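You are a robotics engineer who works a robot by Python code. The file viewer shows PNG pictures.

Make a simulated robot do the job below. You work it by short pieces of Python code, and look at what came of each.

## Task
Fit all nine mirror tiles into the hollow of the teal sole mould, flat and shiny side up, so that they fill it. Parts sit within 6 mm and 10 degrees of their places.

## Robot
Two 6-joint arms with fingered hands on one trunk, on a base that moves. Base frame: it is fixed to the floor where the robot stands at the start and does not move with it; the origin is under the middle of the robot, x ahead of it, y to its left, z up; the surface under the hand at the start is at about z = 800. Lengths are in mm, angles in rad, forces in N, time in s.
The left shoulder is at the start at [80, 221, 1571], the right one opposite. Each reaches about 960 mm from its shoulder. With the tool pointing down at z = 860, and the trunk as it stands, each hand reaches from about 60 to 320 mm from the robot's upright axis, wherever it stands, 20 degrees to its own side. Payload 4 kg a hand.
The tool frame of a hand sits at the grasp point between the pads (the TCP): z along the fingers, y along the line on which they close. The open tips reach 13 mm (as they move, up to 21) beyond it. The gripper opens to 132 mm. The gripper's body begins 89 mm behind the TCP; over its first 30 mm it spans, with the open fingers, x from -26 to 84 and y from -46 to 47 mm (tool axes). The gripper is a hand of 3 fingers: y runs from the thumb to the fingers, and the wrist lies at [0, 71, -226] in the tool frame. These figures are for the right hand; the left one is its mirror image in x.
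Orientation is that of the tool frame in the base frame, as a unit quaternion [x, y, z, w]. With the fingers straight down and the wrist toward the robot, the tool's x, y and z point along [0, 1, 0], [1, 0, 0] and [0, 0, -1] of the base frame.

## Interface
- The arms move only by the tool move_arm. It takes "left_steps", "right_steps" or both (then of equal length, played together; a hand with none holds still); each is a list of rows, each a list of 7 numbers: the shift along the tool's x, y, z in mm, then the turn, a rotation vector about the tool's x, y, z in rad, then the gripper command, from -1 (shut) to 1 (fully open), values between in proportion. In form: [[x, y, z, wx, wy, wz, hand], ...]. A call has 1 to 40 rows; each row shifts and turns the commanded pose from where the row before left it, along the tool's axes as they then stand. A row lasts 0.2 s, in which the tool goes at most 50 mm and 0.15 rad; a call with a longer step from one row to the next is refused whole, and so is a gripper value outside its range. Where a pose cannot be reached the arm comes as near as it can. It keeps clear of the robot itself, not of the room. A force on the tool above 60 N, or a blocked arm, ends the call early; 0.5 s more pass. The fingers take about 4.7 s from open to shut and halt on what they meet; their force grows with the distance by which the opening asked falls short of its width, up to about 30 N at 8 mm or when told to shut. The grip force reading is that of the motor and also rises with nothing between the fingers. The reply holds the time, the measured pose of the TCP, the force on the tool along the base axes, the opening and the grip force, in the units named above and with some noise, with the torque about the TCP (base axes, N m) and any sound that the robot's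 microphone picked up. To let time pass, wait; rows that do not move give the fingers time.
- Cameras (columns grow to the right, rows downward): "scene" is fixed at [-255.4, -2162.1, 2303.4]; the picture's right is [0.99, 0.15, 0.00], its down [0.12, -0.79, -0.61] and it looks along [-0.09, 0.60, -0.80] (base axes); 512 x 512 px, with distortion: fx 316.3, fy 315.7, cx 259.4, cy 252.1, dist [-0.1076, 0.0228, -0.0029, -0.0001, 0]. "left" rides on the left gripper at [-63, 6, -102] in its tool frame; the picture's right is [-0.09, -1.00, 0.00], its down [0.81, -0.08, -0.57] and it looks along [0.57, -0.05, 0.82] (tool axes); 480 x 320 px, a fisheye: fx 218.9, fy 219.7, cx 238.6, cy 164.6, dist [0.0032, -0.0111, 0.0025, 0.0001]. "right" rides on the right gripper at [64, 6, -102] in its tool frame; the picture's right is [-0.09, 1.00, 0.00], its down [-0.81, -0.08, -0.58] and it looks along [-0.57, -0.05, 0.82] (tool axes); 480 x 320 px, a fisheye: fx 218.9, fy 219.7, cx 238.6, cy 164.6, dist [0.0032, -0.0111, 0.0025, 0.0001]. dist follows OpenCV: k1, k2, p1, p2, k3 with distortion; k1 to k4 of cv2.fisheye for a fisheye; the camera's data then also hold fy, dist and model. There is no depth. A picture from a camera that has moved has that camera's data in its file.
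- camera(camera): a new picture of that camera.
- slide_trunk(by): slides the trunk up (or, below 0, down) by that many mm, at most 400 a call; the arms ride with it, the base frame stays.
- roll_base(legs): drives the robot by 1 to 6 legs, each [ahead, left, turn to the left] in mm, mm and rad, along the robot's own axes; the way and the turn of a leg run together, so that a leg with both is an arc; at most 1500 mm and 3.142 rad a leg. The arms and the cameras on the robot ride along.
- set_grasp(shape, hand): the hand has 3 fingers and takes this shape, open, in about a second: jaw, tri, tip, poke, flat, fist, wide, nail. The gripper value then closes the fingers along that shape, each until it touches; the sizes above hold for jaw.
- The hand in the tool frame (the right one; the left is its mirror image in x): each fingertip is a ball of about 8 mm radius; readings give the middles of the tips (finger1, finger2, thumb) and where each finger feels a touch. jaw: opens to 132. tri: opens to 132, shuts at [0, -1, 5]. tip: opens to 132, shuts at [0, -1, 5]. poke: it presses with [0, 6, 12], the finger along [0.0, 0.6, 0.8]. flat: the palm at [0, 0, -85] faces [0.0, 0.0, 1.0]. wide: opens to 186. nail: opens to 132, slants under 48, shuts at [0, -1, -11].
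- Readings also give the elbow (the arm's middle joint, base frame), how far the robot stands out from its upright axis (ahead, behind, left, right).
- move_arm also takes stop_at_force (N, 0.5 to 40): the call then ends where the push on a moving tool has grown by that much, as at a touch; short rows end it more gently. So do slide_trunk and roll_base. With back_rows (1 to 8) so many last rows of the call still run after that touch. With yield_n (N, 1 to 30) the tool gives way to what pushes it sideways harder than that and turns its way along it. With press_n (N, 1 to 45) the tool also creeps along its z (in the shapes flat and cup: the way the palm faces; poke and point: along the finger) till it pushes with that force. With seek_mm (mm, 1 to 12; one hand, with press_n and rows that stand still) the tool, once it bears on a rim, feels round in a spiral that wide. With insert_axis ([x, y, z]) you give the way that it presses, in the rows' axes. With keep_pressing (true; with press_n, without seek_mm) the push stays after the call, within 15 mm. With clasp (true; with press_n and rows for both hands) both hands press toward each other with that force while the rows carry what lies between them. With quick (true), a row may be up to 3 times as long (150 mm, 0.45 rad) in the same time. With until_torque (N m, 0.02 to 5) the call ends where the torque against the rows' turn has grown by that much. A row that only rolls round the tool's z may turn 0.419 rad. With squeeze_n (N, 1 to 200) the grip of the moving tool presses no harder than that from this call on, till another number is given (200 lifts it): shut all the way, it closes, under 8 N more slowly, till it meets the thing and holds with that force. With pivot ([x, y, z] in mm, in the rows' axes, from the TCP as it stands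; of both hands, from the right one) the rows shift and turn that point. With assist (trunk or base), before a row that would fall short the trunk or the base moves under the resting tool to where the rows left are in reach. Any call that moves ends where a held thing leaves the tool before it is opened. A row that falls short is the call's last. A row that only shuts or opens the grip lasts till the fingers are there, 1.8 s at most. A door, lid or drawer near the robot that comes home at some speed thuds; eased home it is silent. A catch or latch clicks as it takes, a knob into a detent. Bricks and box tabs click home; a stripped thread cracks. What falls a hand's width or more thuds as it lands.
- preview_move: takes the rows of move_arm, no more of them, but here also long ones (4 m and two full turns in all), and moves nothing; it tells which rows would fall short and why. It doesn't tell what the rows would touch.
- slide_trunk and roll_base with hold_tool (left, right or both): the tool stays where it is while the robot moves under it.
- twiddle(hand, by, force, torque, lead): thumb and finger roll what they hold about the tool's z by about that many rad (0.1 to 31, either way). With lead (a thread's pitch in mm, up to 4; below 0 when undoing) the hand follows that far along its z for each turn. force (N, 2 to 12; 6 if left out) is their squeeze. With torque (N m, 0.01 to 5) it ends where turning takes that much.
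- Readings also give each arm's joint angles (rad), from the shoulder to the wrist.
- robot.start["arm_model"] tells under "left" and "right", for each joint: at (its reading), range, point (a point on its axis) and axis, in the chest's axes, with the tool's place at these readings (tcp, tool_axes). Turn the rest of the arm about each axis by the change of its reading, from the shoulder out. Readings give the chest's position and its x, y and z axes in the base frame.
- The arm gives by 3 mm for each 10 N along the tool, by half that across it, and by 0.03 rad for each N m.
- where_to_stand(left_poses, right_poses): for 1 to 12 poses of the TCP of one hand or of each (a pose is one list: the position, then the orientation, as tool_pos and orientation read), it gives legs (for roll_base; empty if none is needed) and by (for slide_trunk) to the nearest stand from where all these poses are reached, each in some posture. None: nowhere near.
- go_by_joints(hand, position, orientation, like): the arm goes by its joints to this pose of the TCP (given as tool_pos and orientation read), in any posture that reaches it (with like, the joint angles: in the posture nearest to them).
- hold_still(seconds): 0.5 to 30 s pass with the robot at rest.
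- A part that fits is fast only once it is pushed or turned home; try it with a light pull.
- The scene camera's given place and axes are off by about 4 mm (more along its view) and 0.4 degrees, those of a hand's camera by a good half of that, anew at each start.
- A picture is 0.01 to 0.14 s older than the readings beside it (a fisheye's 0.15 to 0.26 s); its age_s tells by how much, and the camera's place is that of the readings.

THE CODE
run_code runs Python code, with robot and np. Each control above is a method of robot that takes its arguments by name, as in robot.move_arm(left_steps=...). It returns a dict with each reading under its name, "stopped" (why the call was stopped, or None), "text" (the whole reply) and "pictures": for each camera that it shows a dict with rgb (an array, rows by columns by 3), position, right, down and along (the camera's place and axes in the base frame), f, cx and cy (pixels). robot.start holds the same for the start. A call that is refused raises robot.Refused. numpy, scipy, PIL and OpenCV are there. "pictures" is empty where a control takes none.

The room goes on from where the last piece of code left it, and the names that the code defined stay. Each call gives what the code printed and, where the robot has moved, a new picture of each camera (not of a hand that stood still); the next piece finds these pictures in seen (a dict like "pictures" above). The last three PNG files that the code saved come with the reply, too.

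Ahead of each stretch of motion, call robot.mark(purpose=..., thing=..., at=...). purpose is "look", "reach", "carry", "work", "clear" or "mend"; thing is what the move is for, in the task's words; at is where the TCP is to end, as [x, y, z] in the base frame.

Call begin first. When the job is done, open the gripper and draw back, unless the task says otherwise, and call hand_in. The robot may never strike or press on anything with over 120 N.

Request:
begin()

```text
The code runs in /workdir/runs/start0.
t: 0.0
left_tool_pos: [688.9, 443.4, 1041.0]
left_orientation: [0.685, 0.686, 0.224, 0.103]
left_force: [0.2, 0.6, 0.1]
left_ft_torque: [0.01, 0.01, 0.0]
left_opening: 132.2
left_grip_force: 0.0
left_shape: jaw
left_fingertips: [[-12.0, 74.5, 4.5], [11.3, 73.6, 5.1], [0.4, -74.6, 3.8]]
left_joint angles: [0.311, 0.628, 0.0, 1.004, -0.22, -1.799, -0.284]
left_elbow: [320.9, 298.1, 1289.2]
right_tool_pos: [643.4, -223.9, 1005.8]
right_orientation: [0.707, 0.707, -0.001, -0.001]
right_force: [0.5, 0.1, -0.4]
right_ft_torque: [0.02, -0.01, 0.03]
right_opening: 131.8
right_grip_force: 0.1
right_shape: jaw
right_fingertips: [[12.5, 74.2, 4.6], [-11.9, 73.8, 5.1], [0.3, -74.6, 3.5]]
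right_joint angles: [0.003, 0.853, 0.0, 0.475, -0.003, -2.025, -0.005]
right_elbow: [389.0, -219.8, 1355.4]
trunk travel left (down, up): [-824.0, 16.0]
robot x, y, heading: [2.4, -0.1, 0.002]
stands out: [770.0, 290.0, 466.0, 292.0]
chest position: [5.7, 0.5, 1571.7]
chest axes: [[1.0, 0.0, -0.0037], [0.0, 1.0, -0.0005], [0.0037, 0.0005, 1.0]]
at 0 s; pictures: scene, right, left
```

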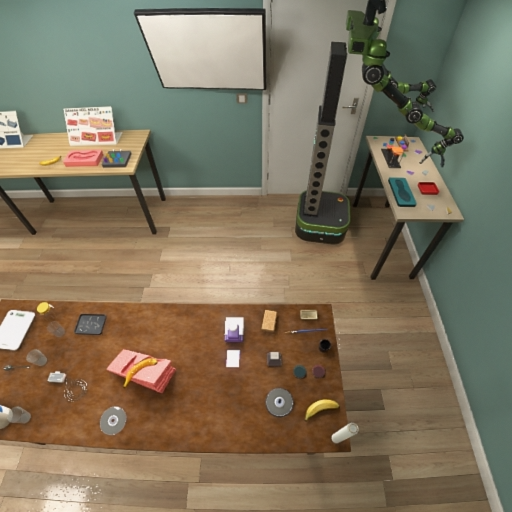

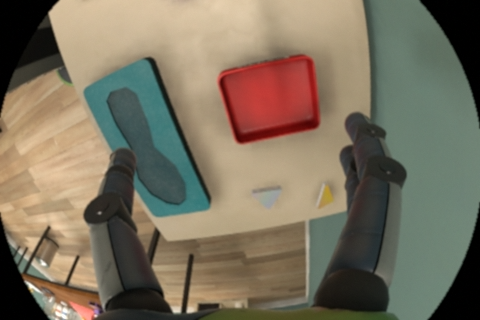

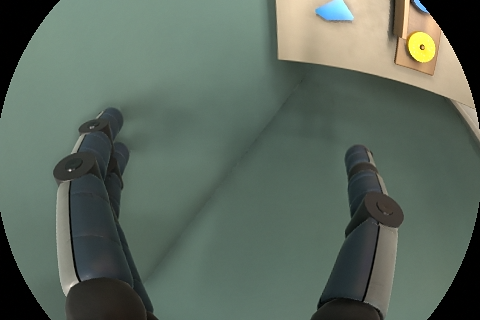

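```python
import cv2, numpy as np
from PIL import Image
S=robot.start
print(S.keys())
for k,p in S['pictures'].items():
    print(k,{a:(b if a!='rgb' else b.shape) for a,b in p.items()})
print(S['arm_model'])
def save(n,a,s=1,box=None):
    if box: a=a[box[1]:box[3],box[0]:box[2]]
    Image.fromarray(cv2.resize(np.ascontiguousarray(a).astype(np.uint8),None,fx=s,fy=s,interpolation=cv2.INTER_CUBIC)).save(n)
P=S['pictures']
save('a.png',P['scene']['rgb'],9,(355,120,475,230))
save('b.png',P['right']['rgb'],3)
save('c.png',P['left']['rgb'],3)
```

```text
dict_keys(['stopped', 'text', 't', 'left_tool_pos', 'left_orientation', 'left_force', 'left_ft_torque', 'left_opening', 'left_grip_force', 'left_shape', 'left_fingertips', 'left_joint angles', 'left_elbow', 'right_tool_pos', 'right_orientation', 'right_force', 'right_ft_torque', 'right_opening', 'right_grip_force', 'right_shape', 'right_fingertips', 'right_joint angles', 'right_elbow', 'trunk travel left (down, up)', 'robot x, y, heading', 'stands out', 'chest position', 'chest axes', 'pictures', 'arm_model'])
scene {'position': array([ -255.4, -2162.1,  2303.4]), 'right': array([0.9879, 0.155 , 0.    ]), 'down': array([ 0.1232, -0.7853, -0.6067]), 'along': array([-0.094 ,  0.5993, -0.795 ]), 'f': 316.3, 'cx': 259.4, 'cy': 252.1, 'fy': 315.7, 'dist': array([-1.076e-01,  2.280e-02, -2.900e-03, -1.000e-04,  0.000e+00]), 'model': 'radial', 'age_s': 0.079, 'rgb': (512, 512, 3)}
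right {'position': array([ 649.3, -158.7, 1108.4]), 'right': array([ 0.9957, -0.0927, -0.0018]), 'down': array([-0.0748, -0.8142,  0.5758]), 'along': array([-0.0548, -0.5733, -0.8175]), 'f': 218.9, 'cx': 238.6, 'cy': 164.6, 'fy': 219.7, 'dist': array([ 0.0032, -0.0111,  0.0025,  0.0001]), 'model': 'fisheye', 'age_s': 0.182, 'rgb': (320, 480, 3)}
left {'position': array([ 649.8,  364.2, 1122.8]), 'right': array([-0.885 , -0.0515, -0.4628]), 'down': array([-0.3575,  0.712 ,  0.6044]), 'along': array([ 0.2984,  0.7003, -0.6485]), 'f': 218.9, 'cx': 238.6, 'cy': 164.6, 'fy': 219.7, 'dist': array([ 0.0032, -0.0111,  0.0025,  0.0001]), 'model': 'fisheye', 'age_s': 0.168, 'rgb': (320, 480, 3)}
{'left': {'at': [0.31119, 0.62779, 0.0, 1.00409, -0.22061, -1.79978, -0.28466], 'range': [[-1.8675, 1.8675], [-1.15192, 2.16421], [0.0, 0.0], [0.03491, 2.56563], [-2.86234, 2.86234], [-2.00713, 2.00713], [-3.00197, 3.00197]], 'point': [[73.8, 220.0, 104.1], [74.2, 220.0, 0.5], [137.4, 240.3, -90.3], [314.1, 297.0, -279.7], [420.4, 331.2, -310.5], [641.4, 402.2, -295.5], [625.8, 412.8, -362.9]], 'axis': [[-0.0037, -0.0005, 1.0], [0.3061, -0.952, 0.0007], [0.0, 0.0, 0.0], [0.3061, -0.952, 0.0007], [-0.95, -0.3055, -0.0647], [0.3122, -0.9247, -0.2177], [0.2222, -0.1517, 0.9631]], 'slides': [False, False, False, False, False, False, False], 'tcp': [681.4, 442.2, -525.0], 'tool_axes': [[-0.0402, 0.9856, 0.1645], [0.8891, -0.0398, 0.4561], [0.456, 0.1646, -0.8746]]}, 'right': {'at': [0.00436, 0.85399, 0.0, 0.47508, -0.00314, -2.02493, -0.00471], 'range': [[-1.8675, 1.8675], [-1.15192, 2.16421], [0.0, 0.0], [0.03491, 2.56563], [-2.86234, 2.86234], [-2.00713, 2.00713], [-3.00197, 3.00197]], 'point': [[73.8, -221.7, 103.9], [74.2, -221.6, 0.3], [159.2, -222.0, -73.3], [382.6, -222.8, -216.3], [480.0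, -223.2, -279.0], [706.0, -224.2, -333.8], [661.3, -224.2, -387.7]], 'axis': [[0.0037, 0.0005, -1.0], [-0.0043, -1.0, -0.0005], [0.0, 0.0, 0.0], [-0.0043, -1.0, -0.0005], [0.9718, -0.0041, -0.2358], [-0.0036, -1.0, 0.0025], [-0.6383, 0.0004, -0.7698]], 'slides': [False, False, False, False, False, False, False], 'tcp': [636.6, -224.1, -559.9], 'tool_axes': [[0.0, 1.0, 0.0005], [1.0, 0.0, 0.0059], [0.0059, 0.0005, -1.0]]}}
at 0 s; pictures: a.png, b.png, c.png
```

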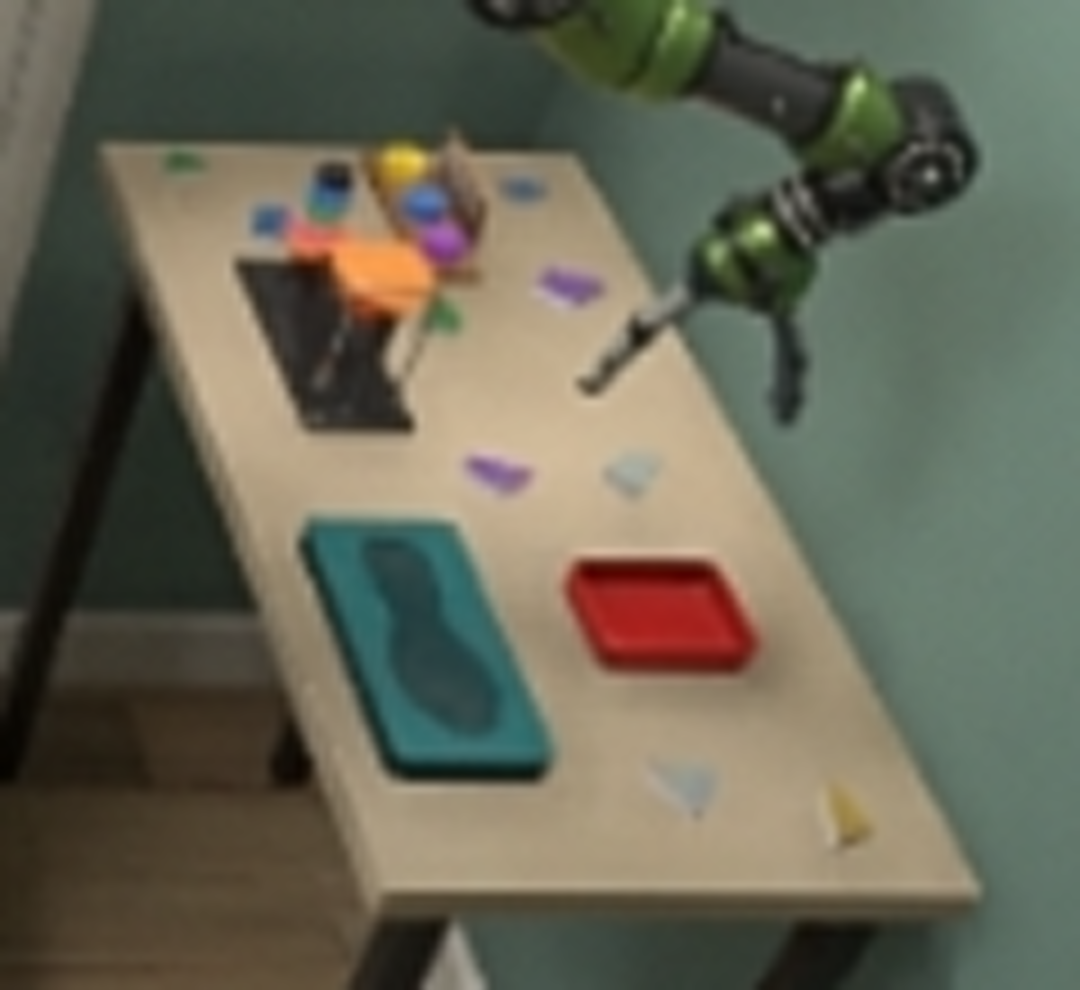

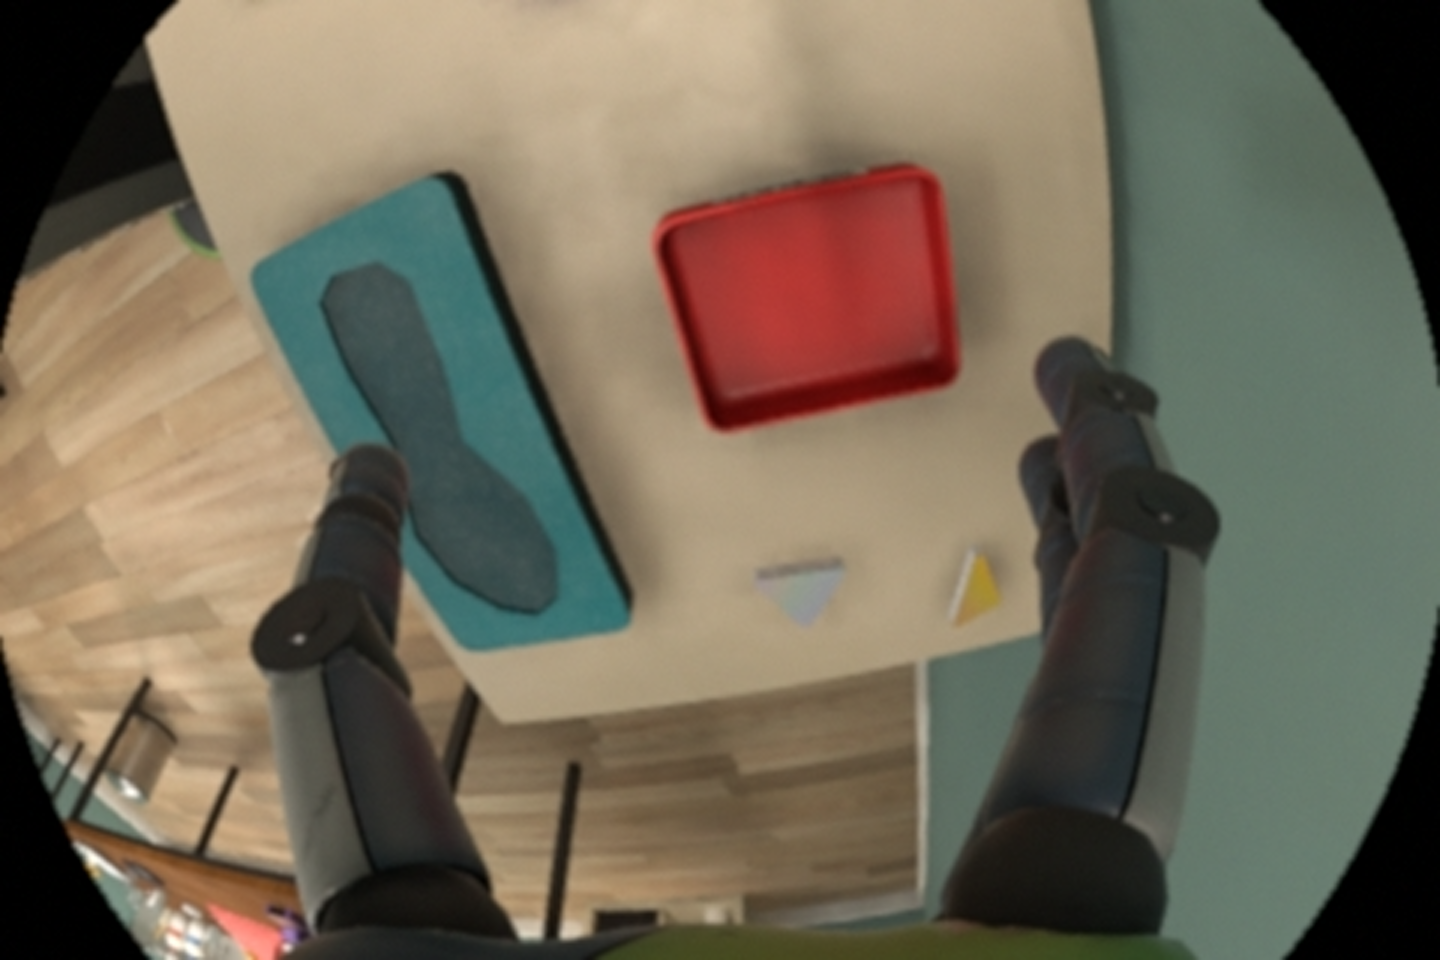

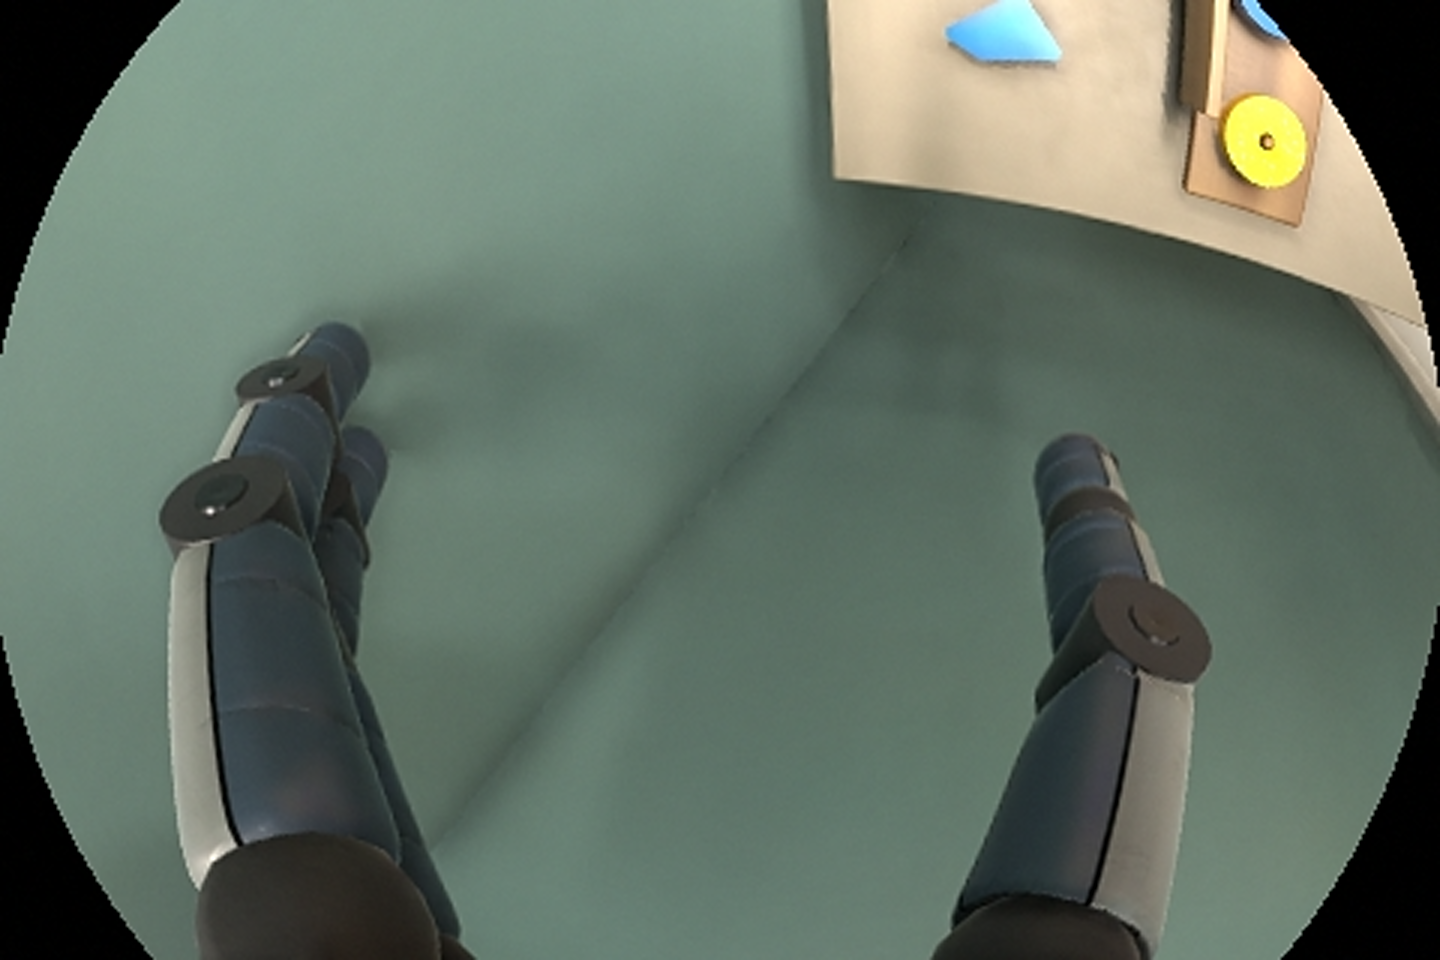

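```python
from scipy.spatial.transform import Rotation as Rot
def proj(p,X):
    X=np.asarray(X,float); d=X-p['position']
    x=d@p['right']; y=d@p['down']; z=d@p['along']
    k=p['dist']
    if p['model']=='fisheye':
        r=np.hypot(x,y); th=np.arctan2(r,z)
        td=th*(1+k[0]*th**2+k[1]*th**4+k[2]*th**6+k[3]*th**8)
        s=td/np.maximum(r,1e-9)
        return np.stack([p['f']*x*s+p['cx'],p['fy']*y*s+p['cy']],-1)
    x=x/z;y=y/z;r2=x*x+y*y
    c=1+k[0]*r2+k[1]*r2**2+k[4]*r2**3
    xd=x*c+2*k[2]*x*y+k[3]*(r2+2*x*x); yd=y*c+k[2]*(r2+2*y*y)+2*k[3]*x*y
    return np.stack([p['f']*xd+p['cx'],p['fy']*yd+p['cy']],-1)
def ray(p,uv):
    uv=np.asarray(uv,float).reshape(-1,2)
    K=np.array([[p['f'],0,p['cx']],[0,p['fy'],p['cy']],[0,0,1]])
    if p['model']=='fisheye':
        x=(uv[:,0]-p['cx'])/p['f']; y=(uv[:,1]-p['cy'])/p['fy']; td=np.hypot(x,y); th=td.copy(); k=p['dist']
        for i in range(20): th=td/(1+k[0]*th**2+k[1]*th**4+k[2]*th**6+k[3]*th**8)
        s=np.sin(th)/np.maximum(td,1e-9); v=np.stack([x*s,y*s,np.cos(th)],-1)
    else:
        n=cv2.undistortPoints(uv.reshape(-1,1,2),K,p['dist']).reshape(-1,2); v=np.c_[n,np.ones(len(n))]
    v=v@np.array([p['right'],p['down'],p['along']])
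    return v/np.linalg.norm(v,axis=1)[:,None]
def hit(p,uv,z):
    v=ray(p,uv); t=(z-p['position'][2])/v[:,2]
    return p['position']+v*t[:,None]
def ortho(p,x0,x1,y0,y1,z,s=2,grid=50):
    # picture: right = +x, up = +y
    xs=x0+np.arange(int((x1-x0)*s))/s; ys=y1-np.arange(int((y1-y0)*s))/s
    X,Y=np.meshgrid(xs,ys); uv=proj(p,np.stack([X,Y,np.full_like(X,z)],-1)).astype(np.float32)
    o=cv2.remap(p['rgb'].astype(np.float32),uv[...,0],uv[...,1],cv2.INTER_CUBIC)
    o=np.clip(o,0,255).astype(np.uint8).copy()
    if grid:
        for x in range(int(np.ceil(x0/grid)*grid),int(x1),grid):
            cv2.putText(o,str(x),(int((x-x0)*s)-12,12),0,0.4,(255,0,0),1)
            for y in range(int(np.ceil(y0/grid)*grid),int(y1),grid):
                cv2.drawMarker(o,(int(round((x-x0)*s)),int(round((y1-y)*s))),(255,0,0),0,5)
        for y in range(int(np.ceil(y0/grid)*grid),int(y1),grid): cv2.putText(o,str(y),(0,int((y1-y)*s)+4),0,0.4,(255,0,0),1)
    return o
def snap(c,n=4):
    ps=[robot.camera(camera=c)['pictures'][c] for i in range(n)]
    p=dict(ps[-1]); p['rgb']=np.mean([q['rgb'].astype(np.float32) for q in ps],0)
    for k in ['position','right','down','along']: p[k]=np.mean([q[k] for q in ps],0)
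    return p
sc0=snap('scene',8); r0=snap('right',4); l0=snap('left',4)
save('a.png',ortho(sc0,300,950,-750,650,800,1))
save('b.png',ortho(r0,300,950,-750,-100,800,2))
save('c.png',ortho(l0,400,950,250,650,800,2))
print(r0['position'],l0['position'])
print(robot.camera(camera='right')['text'])
```

```text
[ 649.3 -158.7 1108.4] [ 649.8  364.2 1122.8]
taken
at 0 s; pictures: a.png, b.png, c.png
```

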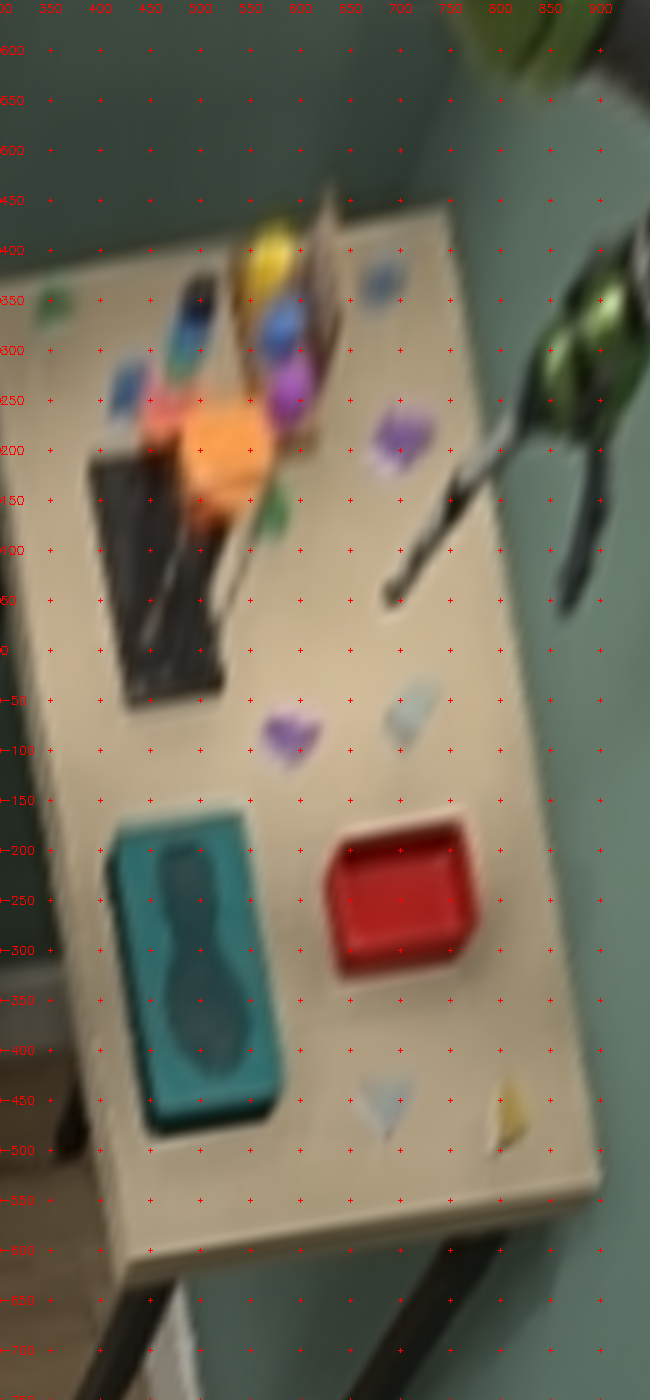

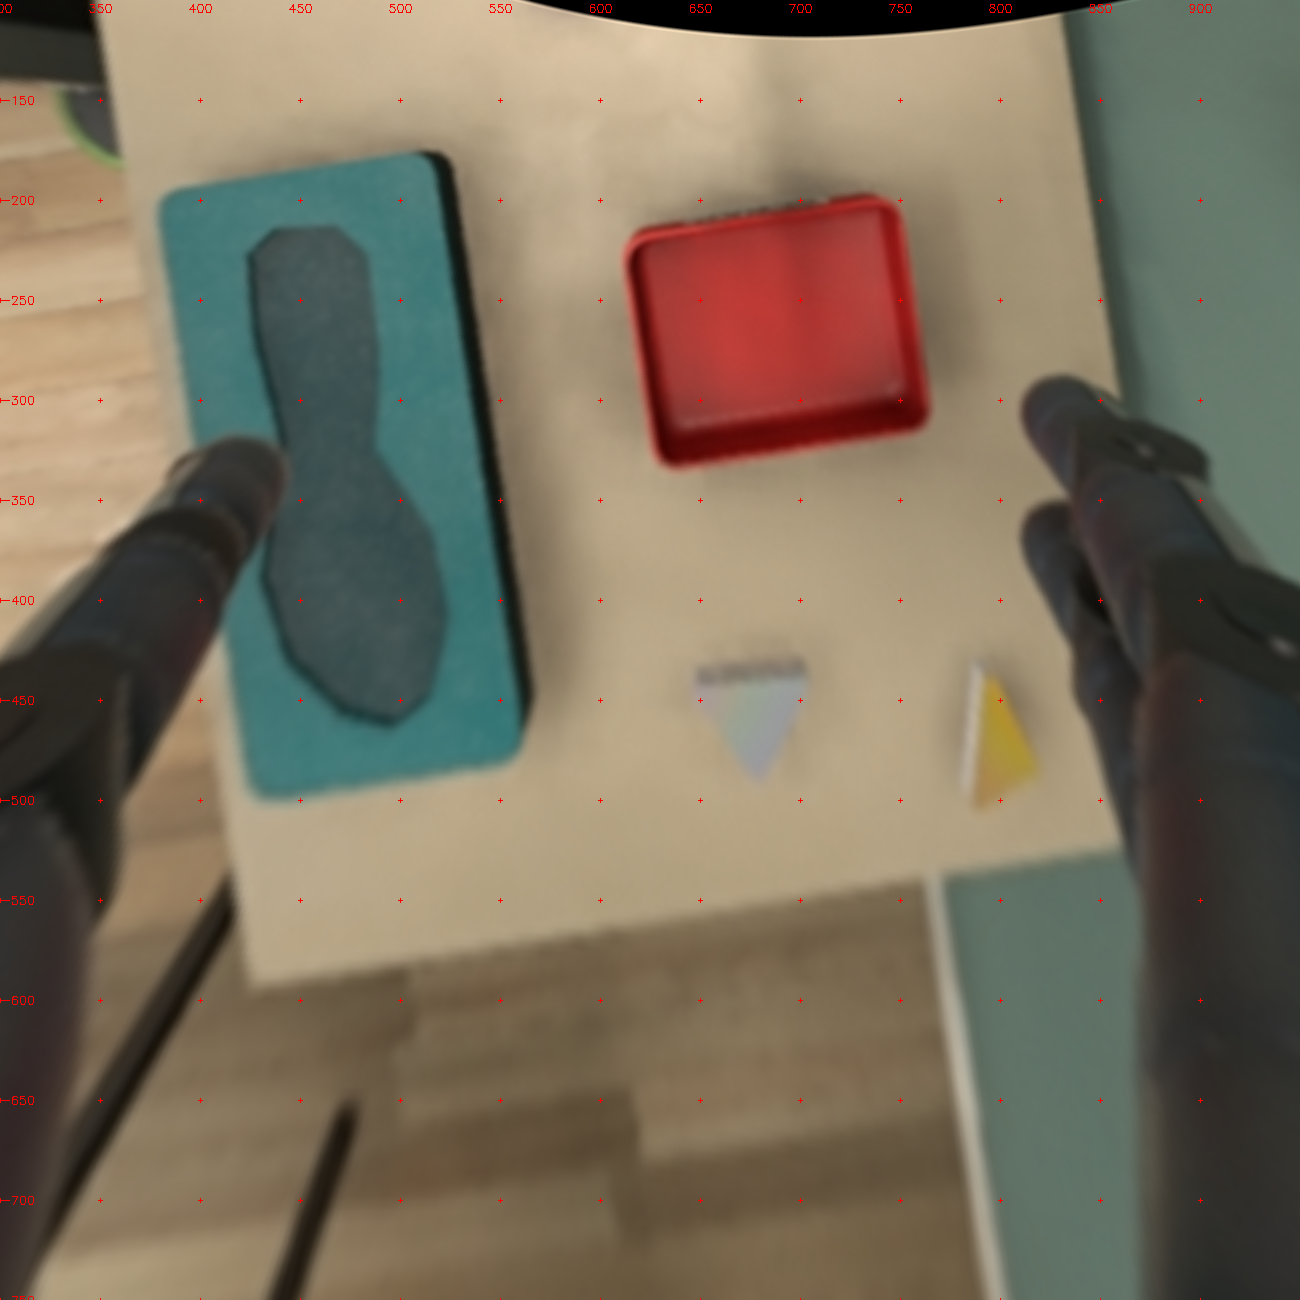

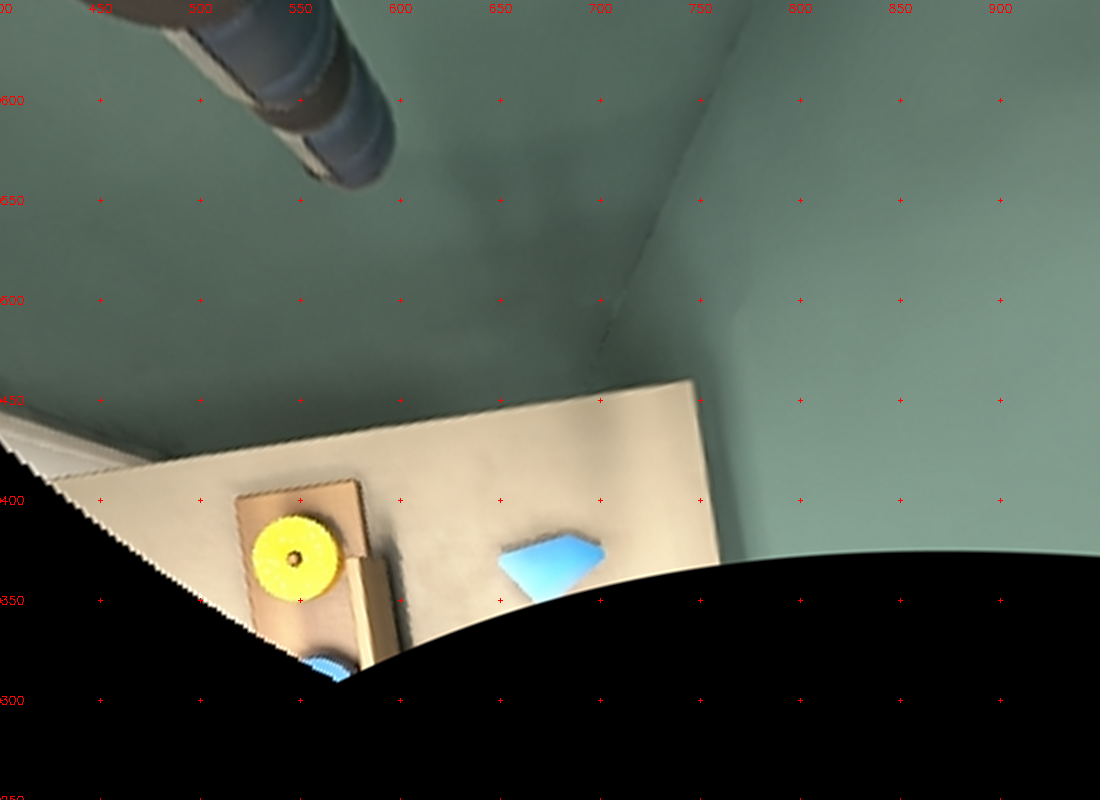

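```python
from scipy.optimize import least_squares
AM=S['arm_model']
CH0=np.array(S['chest position']); CA0=np.array(S['chest axes']).T
def rodr(a,t):
    K=np.array([[0,-a[2],a[1]],[a[2],0,-a[0]],[-a[1],a[0],0]]); return np.eye(3)+np.sin(t)*K+(1-np.cos(t))*K@K
IDX=[0,1,3,4,5,6]
MD={}
for h in AM:
    m=AM[h]; ax=np.array(m['axis'])[IDX]; ax/=np.linalg.norm(ax,axis=1)[:,None]
    MD[h]=dict(at=np.array(m['at'])[IDX],rng=np.array(m['range'])[IDX],pt=np.array(m['point'])[IDX],ax=ax,tcp=np.array(m['tcp']),R=Rot.from_matrix(np.array(m['tool_axes']).T).as_matrix())
def fk(h,q,full=False):
    m=MD[h]; R=np.eye(3); t=np.zeros(3); pts=[];axs=[]
    for i in range(6):
        pts.append(R@m['pt'][i]+t); axs.append(R@m['ax'][i])
        Ri=rodr(m['ax'][i],q[i]-m['at'][i]); ti=m['pt'][i]-Ri@m['pt'][i]
        t=R@ti+t; R=R@Ri
    p=R@m['tcp']+t; Rt=R@m['R']
    return (p,Rt,np.array(pts),np.array(axs)) if full else (p,Rt)
def ik(h,p,R,q0,ch,ca=np.eye(3),it=40):
    pc=ca.T@(np.asarray(p)-ch); Rc=ca.T@R; q=np.array(q0,float)
    for k in range(it):
        pp,RR,pts,axs=fk(h,q,True)
        e=np.r_[(pc-pp)/300,Rot.from_matrix(Rc@RR.T).as_rotvec()]
        if np.linalg.norm(e)<1e-4: break
        J=np.r_[np.cross(axs,pp-pts).T/300,axs.T]
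        dq=np.linalg.solve(J.T@J+1e-4*np.eye(6),J.T@e); q+=dq*min(1,0.4/np.abs(dq).max())
    mg=np.minimum(q-MD[h]['rng'][:,0],MD[h]['rng'][:,1]-q)
    return q,np.linalg.norm(e),mg
def Rdown(yaw):  # tool y at angle yaw (deg) from base +x
    a=np.radians(yaw); y=np.array([np.cos(a),np.sin(a),0]); z=np.array([0,0,-1.]); return np.c_[np.cross(y,z),y,z]
for h in ['left','right']:
    q=np.array(S[h+'_joint angles'])[IDX]; p,R=fk(h,q); print(CA0@p+CH0,S[h+'_tool_pos'],Rot.from_matrix(CA0@R).as_quat())
def yawscan(h,p,ch):
    sh=ch+MD[h]['pt'][1]; a0=np.degrees(np.arctan2(p[1]-sh[1],p[0]-sh[0])); a0=round(a0/15)*15
    out={}
    for sg in (1,-1):
        q=np.array([np.radians(a0)*(1 if h=='left' else -1),0.9,1.3,0,-1.3,0])
        for d in range(0,181,15):
            q2,e,mg=ik(h,p,Rdown(a0+sg*d),q,ch)
            if e<1e-3: q=q2
            out[(a0+sg*d+180)%360-180]=('#' if abs(q2[4])>0.3 else 's') if e<1e-3 and mg.min()>0.05 else ('.' if e>1e-3 else str(np.argmin(mg)))
    return ''.join(out[a] for a in range(-180,180,15))
T0=dict(yel=(805,-470),sil1=(680,-455),pur1=(590,-85),sil2=(710,-60),grn1=(570,140),pur2=(700,215),blu1=(680,368),grn2=(355,345),blu2=(425,260),heel=(475,-220),toe=(500,-430))
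for base,dz in [((0,0),-300),((80,-100),-200),((80,-100),-300)]:
    ch=CH0+[base[0],base[1],dz]; print(base,dz)
    for n,xy in T0.items():
        print(n.ljust(5),*[h[0]+' '+yawscan(h,[*xy,z],ch) for h in ['left','right'] for z in (815,980)])
```

```text
[ 685.49833723  442.3231919  1044.08973448] [688.9, 443.4, 1041.0] [0.68468458 0.68494893 0.2255343  0.10576517]
[ 639.63129919 -223.05671757 1008.98687995] [643.4, -223.9, 1005.8] [7.06558867e-01 7.07654053e-01 4.90766473e-04 2.59014279e-04]
(0, 0) -300
yel   l ........................ l ........................ r ........................ r ##..................###5
sil1  l ........................ l ........................ r #######........#######55 r #####444444444444#####55
pur1  l #####4444444444#######5# l ###444444444444444####5# r #5######44444444444##### r #5###44444444444444444##
sil2  l ####.............#####5# l ######..........######55 r #5#######.........###### r #5#####44444...44444####
grn1  l 5#####444444444444#####5 l 5##444444444444444444##5 r ##55######4444444444#### r ##55####44444444444444##
pur2  l 5#######444...444####### l 5#####4444444444444##### r ........................ r ##5###.................#
blu1  l #5#######444...444###### l #5#####4444444444444#### r ........................ r ........................
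grn2  l #55####44444444444444### l 444444444444444444444444 r ####5########4......#### r ####55####4444444444444#
blu2  l 55####44444444444444#### l 444444444444444444444444 r ###55######4444444444### r ###55####44444444444444#
heel  l ####4444444444#######5## l ##44444444444444####55## r 5#####4444444444444##### r 444444444444444444444444
toe   l ........................ l ..................##5##. r ####4444444444444#####5# r #4444444444444444444##55
(80, -100) -200
yel   l ........................ l ........................ r ####...............####5 r ########........#######5
sil1  l ........................ l ........................ r #######444444444#######5 r #####4444444444444#####5
pur1  l ######4444444444######5# l ####44444444444444####55 r ##5#######444444444##### r ##5####44444444444444###
sil2  l #########....##########5 l #####444444444444######5 r ##5#######.........##### r #55#####444444444444####
grn1  l 5######44444444444###### l 55###444444444444444#### r ###5#######..........### r ###5######44444444444###
pur2  l #5#######44444444####### l 55#####4444444444444#### r ........................ r .##5##..................
blu1  l ##5##########...######## l #55#####444444444444#### r ........................ r ........................
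grn2  l ###5######44444444444### l #22522##4444444444444444 r ...##5##................ r #####5######...........#
blu2  l ##5######44444444444#### l 22522#44444444444444444# r ####5######............# r ####55######444....444##
heel  l ####4444444444#######5## l ##444444444444444####5## r #5######44444444444##### r #5####4444444444444444##
toe   l ##.............#####5### l ####44.....44#######5### r ######44444444444######5 r ###4444444444444444###55
(80, -100) -300
yel   l ........................ l ........................ r #######..........######5 r ######444.....4444#####5
sil1  l ........................ l ...................##5## r ######44444444444######5 r 5##44444444444444444###5
pur1  l #####444444444444#####5# l ##444444444444444444##55 r ##5#####4444444444444### r #55###44444444444444444#
sil2  l ######44444444444######5 l ####444444444444444###55 r ##5#######444444444##### r #55####44444444444444###
grn1  l 5#####4444444444444##### l 554444444444444444444444 r ###5#######444...444#### r ###55####44444444444444#
pur2  l 55######44444444444##### l 55###4444444444444444### r ........................ r ###5###.................
blu1  l ##5######4444444444##### l #55####444444444444444## r ........................ r ........................
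grn2  l ###5#####44444444444444# l 444444444444444444444444 r #####5#####............. r #####5#######.........##
blu2  l ##5####44444444444444### l 444444444444444444444444 r ####5########.......#### r ####55####4444444444444#
heel  l ###4444444444444#####5## l 4444444444444444444#55## r #5#####44444444444444### r 444444444444444444444444
toe   l ####.........#######5### l ##4444444422222222225### r ####44444444444444#####5 r 444444444444444444444444
at 0 s; pictures: none, as the robot has not moved
```

```python
save('a.png',sc0['rgb'],16,(363,130,433,180))
for uv in [(397.5,149.0),(397.5,147)]:
    for z in (850,900,950,1000): print(uv,z,hit(sc0,uv,z).round())
CAMT={}
for h,p in (('left',l0),('right',r0)):
    R=Rot.from_quat(S[h+'_orientation']).as_matrix(); t=np.array(S[h+'_tool_pos'])
    CAMT[h]=(R.T@(p['position']-t),R.T@np.c_[p['right'],p['down'],p['along']]); print(CAMT[h])
def vcam(h,t,R):
    p=dict(l0 if h=='left' else r0); c,A=CAMT[h]; A=R@A
    p.update(position=np.array(t)+R@c,right=A[:,0],down=A[:,1],along=A[:,2]); return p
def showv(h,t,R,n):
    p=vcam(h,t,R); im=p['rgb'].astype(np.uint8).copy(); print(p['position'])
    for k,xy in T0.items():
        a=np.linspace(0,6.28,20); uv=proj(p,np.c_[xy[0]+35*np.cos(a),xy[1]+35*np.sin(a),a*0+805])
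        cv2.polylines(im,[uv.astype(np.int32)],True,(255,0,0),1); cv2.putText(im,k,tuple(int(v) for v in uv.mean(0)),0,0.35,(255,255,0))
    save(n,im,2)
RL=Rot.from_euler('x',-12,degrees=True).as_matrix()@Rdown(0)
showv('left',[530,200,1000],RL,'b.png')
showv('right',[620,-95,965],Rdown(-15),'c.png')
for h,t,R in (('left',[530,200,1000],RL),('right',[620,-95,965],Rdown(-15))):
    print(ik(h,t,R,np.array(S[h+'_joint angles'])[IDX],CH0,CA0))
```

```text
(397.5, 149.0) 850 [[505. 130. 850.]]
(397.5, 149.0) 900 [[479.  51. 900.]]
(397.5, 149.0) 950 [[452. -28. 950.]]
(397.5, 149.0) 1000 [[ 426. -106. 1000.]]
(397.5, 147) 850 [[508. 159. 850.]]
(397.5, 147) 900 [[482.  79. 900.]]
(397.5, 147) 950 [[456.  -1. 950.]]
(397.5, 147) 1000 [[ 429.  -81. 1000.]]
(array([ -62.90641651,    4.76173439, -102.53193964]), array([[-0.09111482,  0.81621396,  0.57054069],
       [-0.99586978, -0.07560298, -0.05085696],
       [ 0.0016032 , -0.57282508,  0.81970226]]))
(array([  65.2       ,    5.60973652, -102.61627968]), array([[-0.0927    , -0.8142    , -0.5733    ],
       [ 0.99570111, -0.07642855, -0.0524872 ],
       [-0.00101669, -0.5755861 ,  0.81765175]]))
[ 534.76173439  159.78582855 1113.37035018]
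[ 642.29359112  -33.47354278 1067.61627968]
(array([ 0.05057184,  0.39063501,  1.23559168,  0.17586987, -2.3329905 ,
       -0.05227118]), np.float64(2.3719553599157995e-05), array([ 1.81692816,  1.54255501,  1.20068168,  2.68647013, -0.3258605 ,
        2.94969882]))
(array([-0.17541504,  0.9191549 ,  0.20745274,  0.27916261, -1.76864647,
        0.39955416]), np.float64(0.033703982697266315), array([1.69208496, 1.2450551 , 0.17254274, 2.58317739, 0.23848353,
       2.60241584]))
at 0 s; pictures: a.png, b.png, c.png
```

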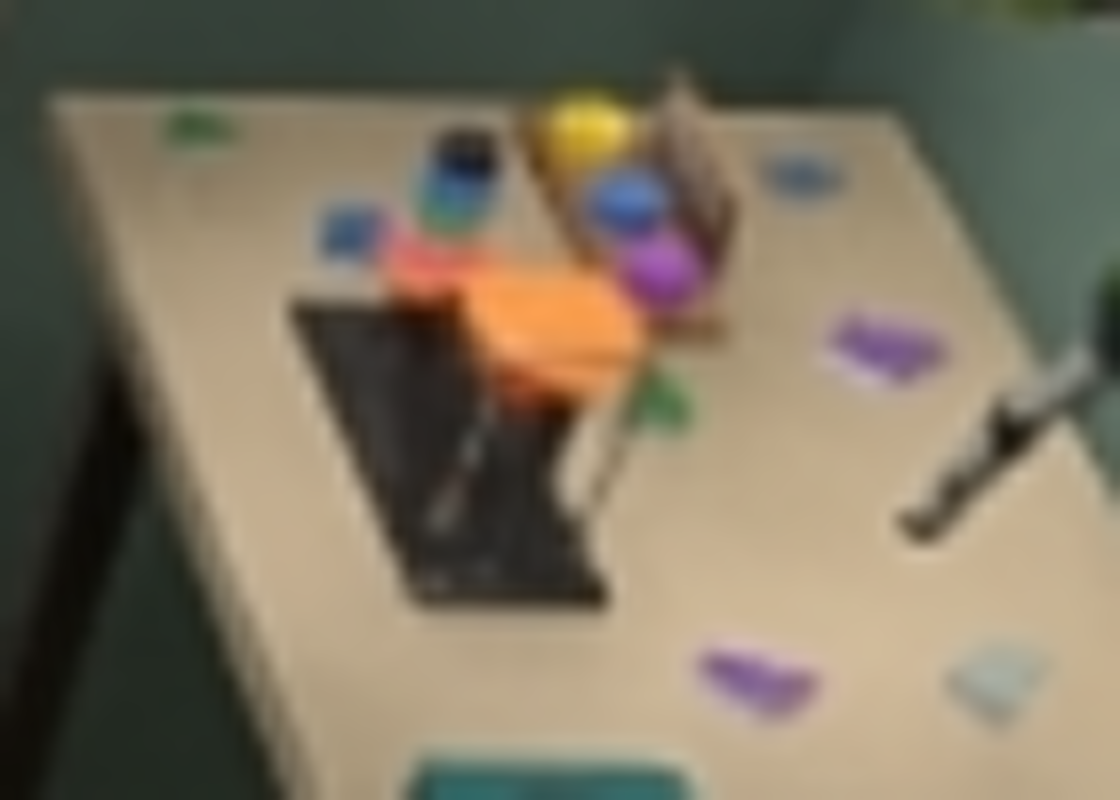

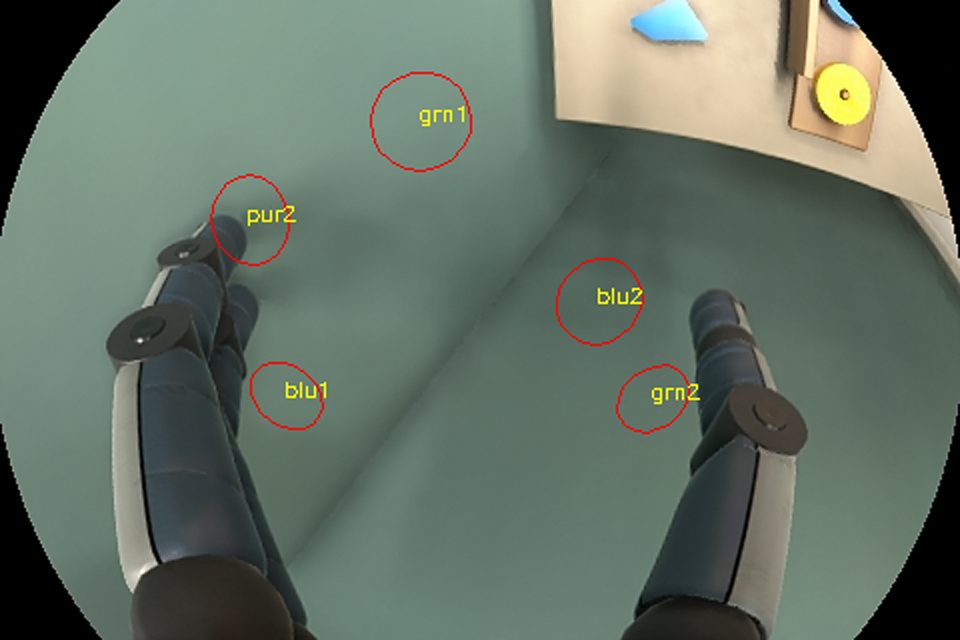

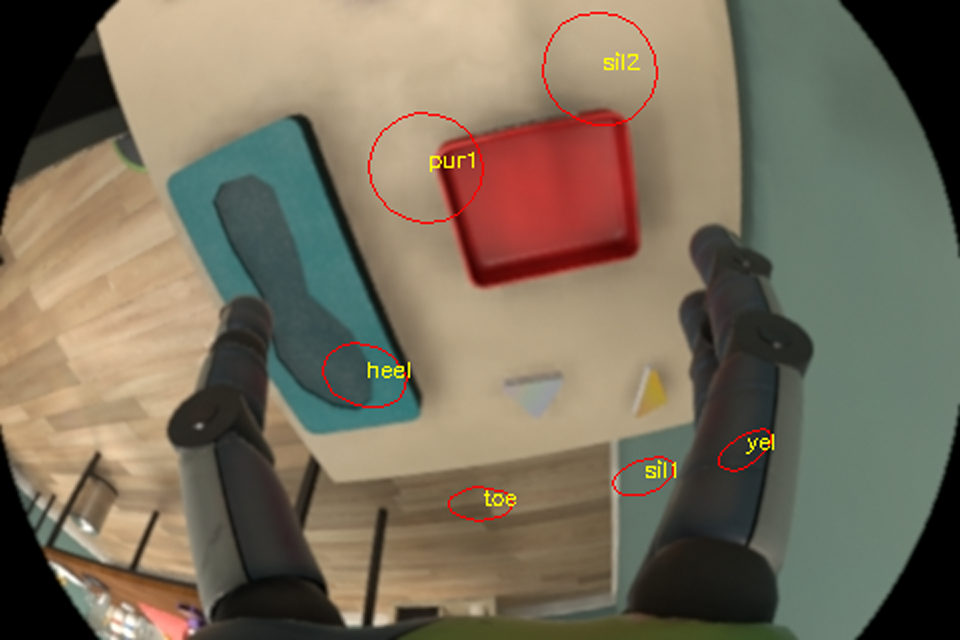

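```python
RL0=Rot.from_quat(S['left_orientation']).as_matrix()
RL=Rot.from_euler('x',-28,degrees=True).as_matrix()@RL0
tL=[590,205,1015]
showv('left',tL,RL,'b.png')
RR=Rot.from_euler('x',5,degrees=True).as_matrix()@Rot.from_euler('y',-6,degrees=True).as_matrix()@Rdown(-12); tR=[620,-110,970]
showv('right',tR,RR,'c.png')
for h,t,R in (('left',tL,RL),('right',tR,RR)):
    print(ik(h,t,R,np.array(S[h+'_joint angles'])[IDX],CH0,CA0))
    print('wrist',t+R@np.array([0,71,-226]))
```

```text
[ 550.9         173.47332448 1124.40726087]
[ 628.21235103  -56.69744262 1079.10547497]
(array([ 0.11991186,  0.2568747 ,  1.47665956,  0.32079634, -1.99620784,
       -0.02242465]), np.float64(8.069442032095396e-07), array([1.74758814, 1.4087947 , 1.08897044, 2.54154366, 0.01092216,
       2.97954535]))
wrist [ 552.18161794  277.60713197 1237.29479158]
(array([-0.12962491,  0.66510312,  0.71922456,  0.29739735, -1.93312445,
        0.33249507]), np.float64(3.042697796048202e-07), array([1.73787509, 1.49910688, 0.68431456, 2.56494265, 0.07400555,
       2.66947493]))
wrist [ 665.44460092 -144.92754518 1199.8518106 ]
at 0 s; pictures: b.png, c.png
```

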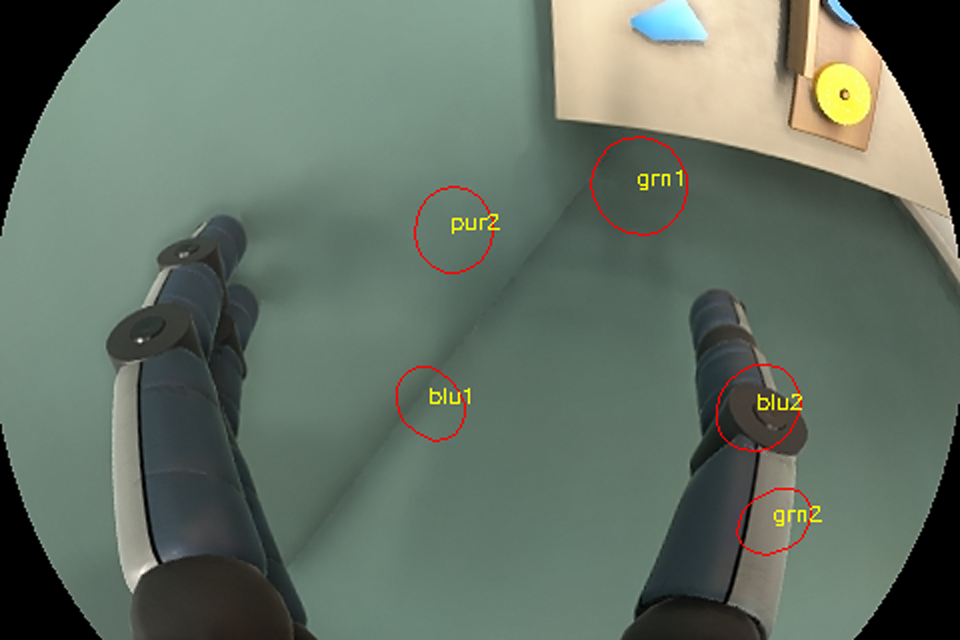

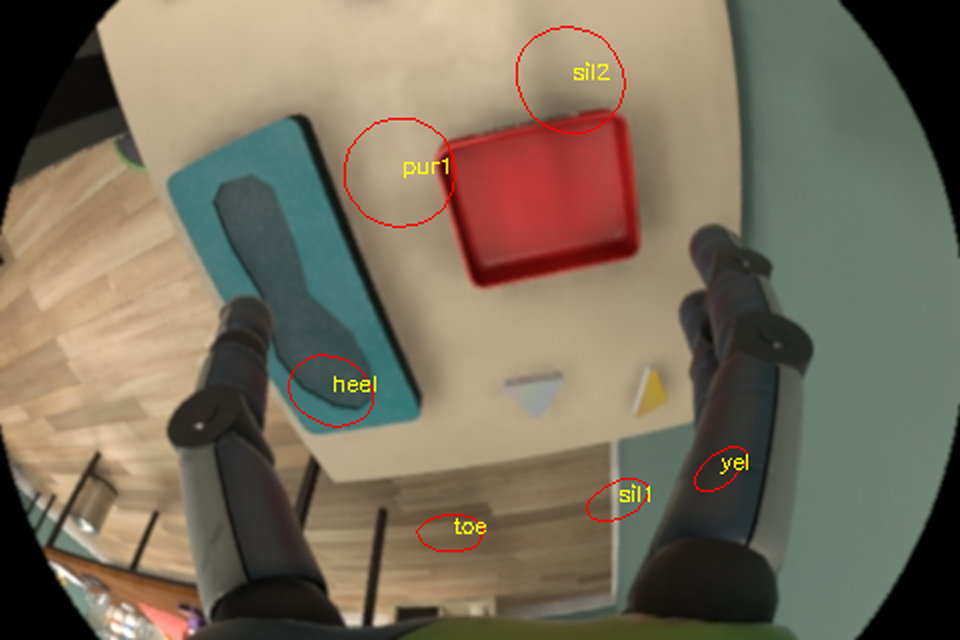

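```python
def mkmask(h):
    m=np.zeros((320,480),np.uint8); cv2.circle(m,(239,165),238,1,-1)
    if h=='left':
        polys=[[(105,105),(125,110),(131,150),(122,215),(150,290),(156,320),(62,320),(52,165),(78,125)],[(343,150),(358,142),(376,150),(405,205),(400,320),(310,320),(325,270),(347,200)]]
    else:
        polys=[[(108,150),(125,146),(138,155),(137,230),(170,310),(310,310),(340,230),(338,150),(345,115),(360,110),(386,128),(408,170),(395,320),(100,320),(83,215)]]
    for p in polys: cv2.fillPoly(m,[np.array(p,np.int32)],0)
    m[0]=0;m[-1]=0;m[:,0]=0;m[:,-1]=0
    return cv2.distanceTransform(m,cv2.DIST_L2,5)
FM={h:mkmask(h) for h in ('left','right')}
def vis(h,t,R,pts):
    p=vcam(h,t,R); uv=proj(p,pts); u=np.clip(uv[:,0],0,479).astype(int); v=np.clip(uv[:,1],0,319).astype(int)
    d=np.linalg.norm(pts-p['position'],axis=1)
    return FM[h][v,u]*d/219, d*d/(p['position'][2]-pts[:,2])/219,p['position']
rng=np.random.default_rng(0)
pts=np.array([[*T0[k],805] for k in ['grn1','pur2','blu1','grn2','blu2']],float)
res=[]
qL0=np.array(S['left_joint angles'])[IDX]; qR0=np.array(S['right_joint angles'])[IDX]
for i in range(60000):
    t=np.array([rng.uniform(450,650),rng.uniform(200,330),rng.uniform(975,1040)])
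    rv=rng.uniform(-0.8,0.8,3); R=Rot.from_rotvec(rv).as_matrix()@RL0
    cl,rs,c=vis('left',t,R,pts)
    if cl.min()<42 or rs.max()>2.1: continue
    q,e,mg=ik('left',t,R,qL0,CH0,CA0)
    if e<1e-3 and mg.min()>0.03: res.append((rs.max()+0.5*np.linalg.norm(rv),t,rv,c,q))
res.sort(key=lambda a:a[0]); print(len(res))
np.set_printoptions(precision=2,suppress=True,linewidth=170)
for r in res[:8]: print(r)
tL=res[0][1]; RL=Rot.from_rotvec(res[0][2]).as_matrix()@RL0; showv('left',tL,RL,'b.png'); print(RL)
```

```text
17
(np.float64(2.2415501083902094), array([590.82, 307.65, 989.18]), array([-0.66, -0.04, -0.18]), array([ 539.97,  302.26, 1098.16]), array([ 0.4 ,  0.37,  1.18,  0.34, -1.94, -0.54]))
(np.float64(2.282209679983441), array([ 593.47,  292.76, 1009.97]), array([-0.41, -0.13,  0.03]), array([ 544.61,  249.86, 1111.28]), array([ 0.27,  0.22,  1.51,  0.23, -1.9 , -0.16]))
(np.float64(2.294189465212727), array([ 598.34,  320.2 , 1013.01]), array([-0.46, -0.17,  0.12]), array([ 550.18,  279.22, 1115.45]), array([ 0.34,  0.23,  1.48,  0.3 , -1.87, -0.14]))
(np.float64(2.3295185308979383), array([598.93, 296.9 , 988.5 ]), array([-0.68, -0.01, -0.18]), array([ 550.79,  294.11, 1098.81]), array([ 0.38,  0.41,  1.12,  0.35, -1.94, -0.53]))
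(np.float64(2.3295839410554904), array([ 604.61,  317.17, 1001.89]), array([-0.54, -0.12,  0.06]), array([ 557.17,  287.83, 1108.57]), array([ 0.37,  0.3 ,  1.35,  0.34, -1.89, -0.23]))
(np.float64(2.334355481792493), array([ 566.71,  297.41, 1026.83]), array([-0.36, -0.32,  0.05]), array([ 503.39,  246.85, 1115.85]), array([ 0.29,  0.04,  1.74,  0.23, -1.76, -0.15]))
(np.float64(2.335657034107526), array([586.55, 311.57, 979.51]), array([-0.73,  0.14, -0.47]), array([ 546.28,  328.05, 1091.76]), array([ 0.4 ,  0.6 ,  0.77,  0.2 , -1.94, -0.9 ]))
(np.float64(2.3421320724304495), array([ 580.66,  319.46, 1031.04]), array([-0.57, -0.24, -0.01]), array([ 518.81,  293.67, 1131.04]), array([ 0.42,  0.18,  1.56,  0.39, -1.89, -0.32]))
[ 539.97  302.26 1098.16]
[[ 0.14  0.88  0.45]
 [ 0.87  0.1  -0.48]
 [-0.47  0.46 -0.75]]
at 0 s; pictures: b.png
```

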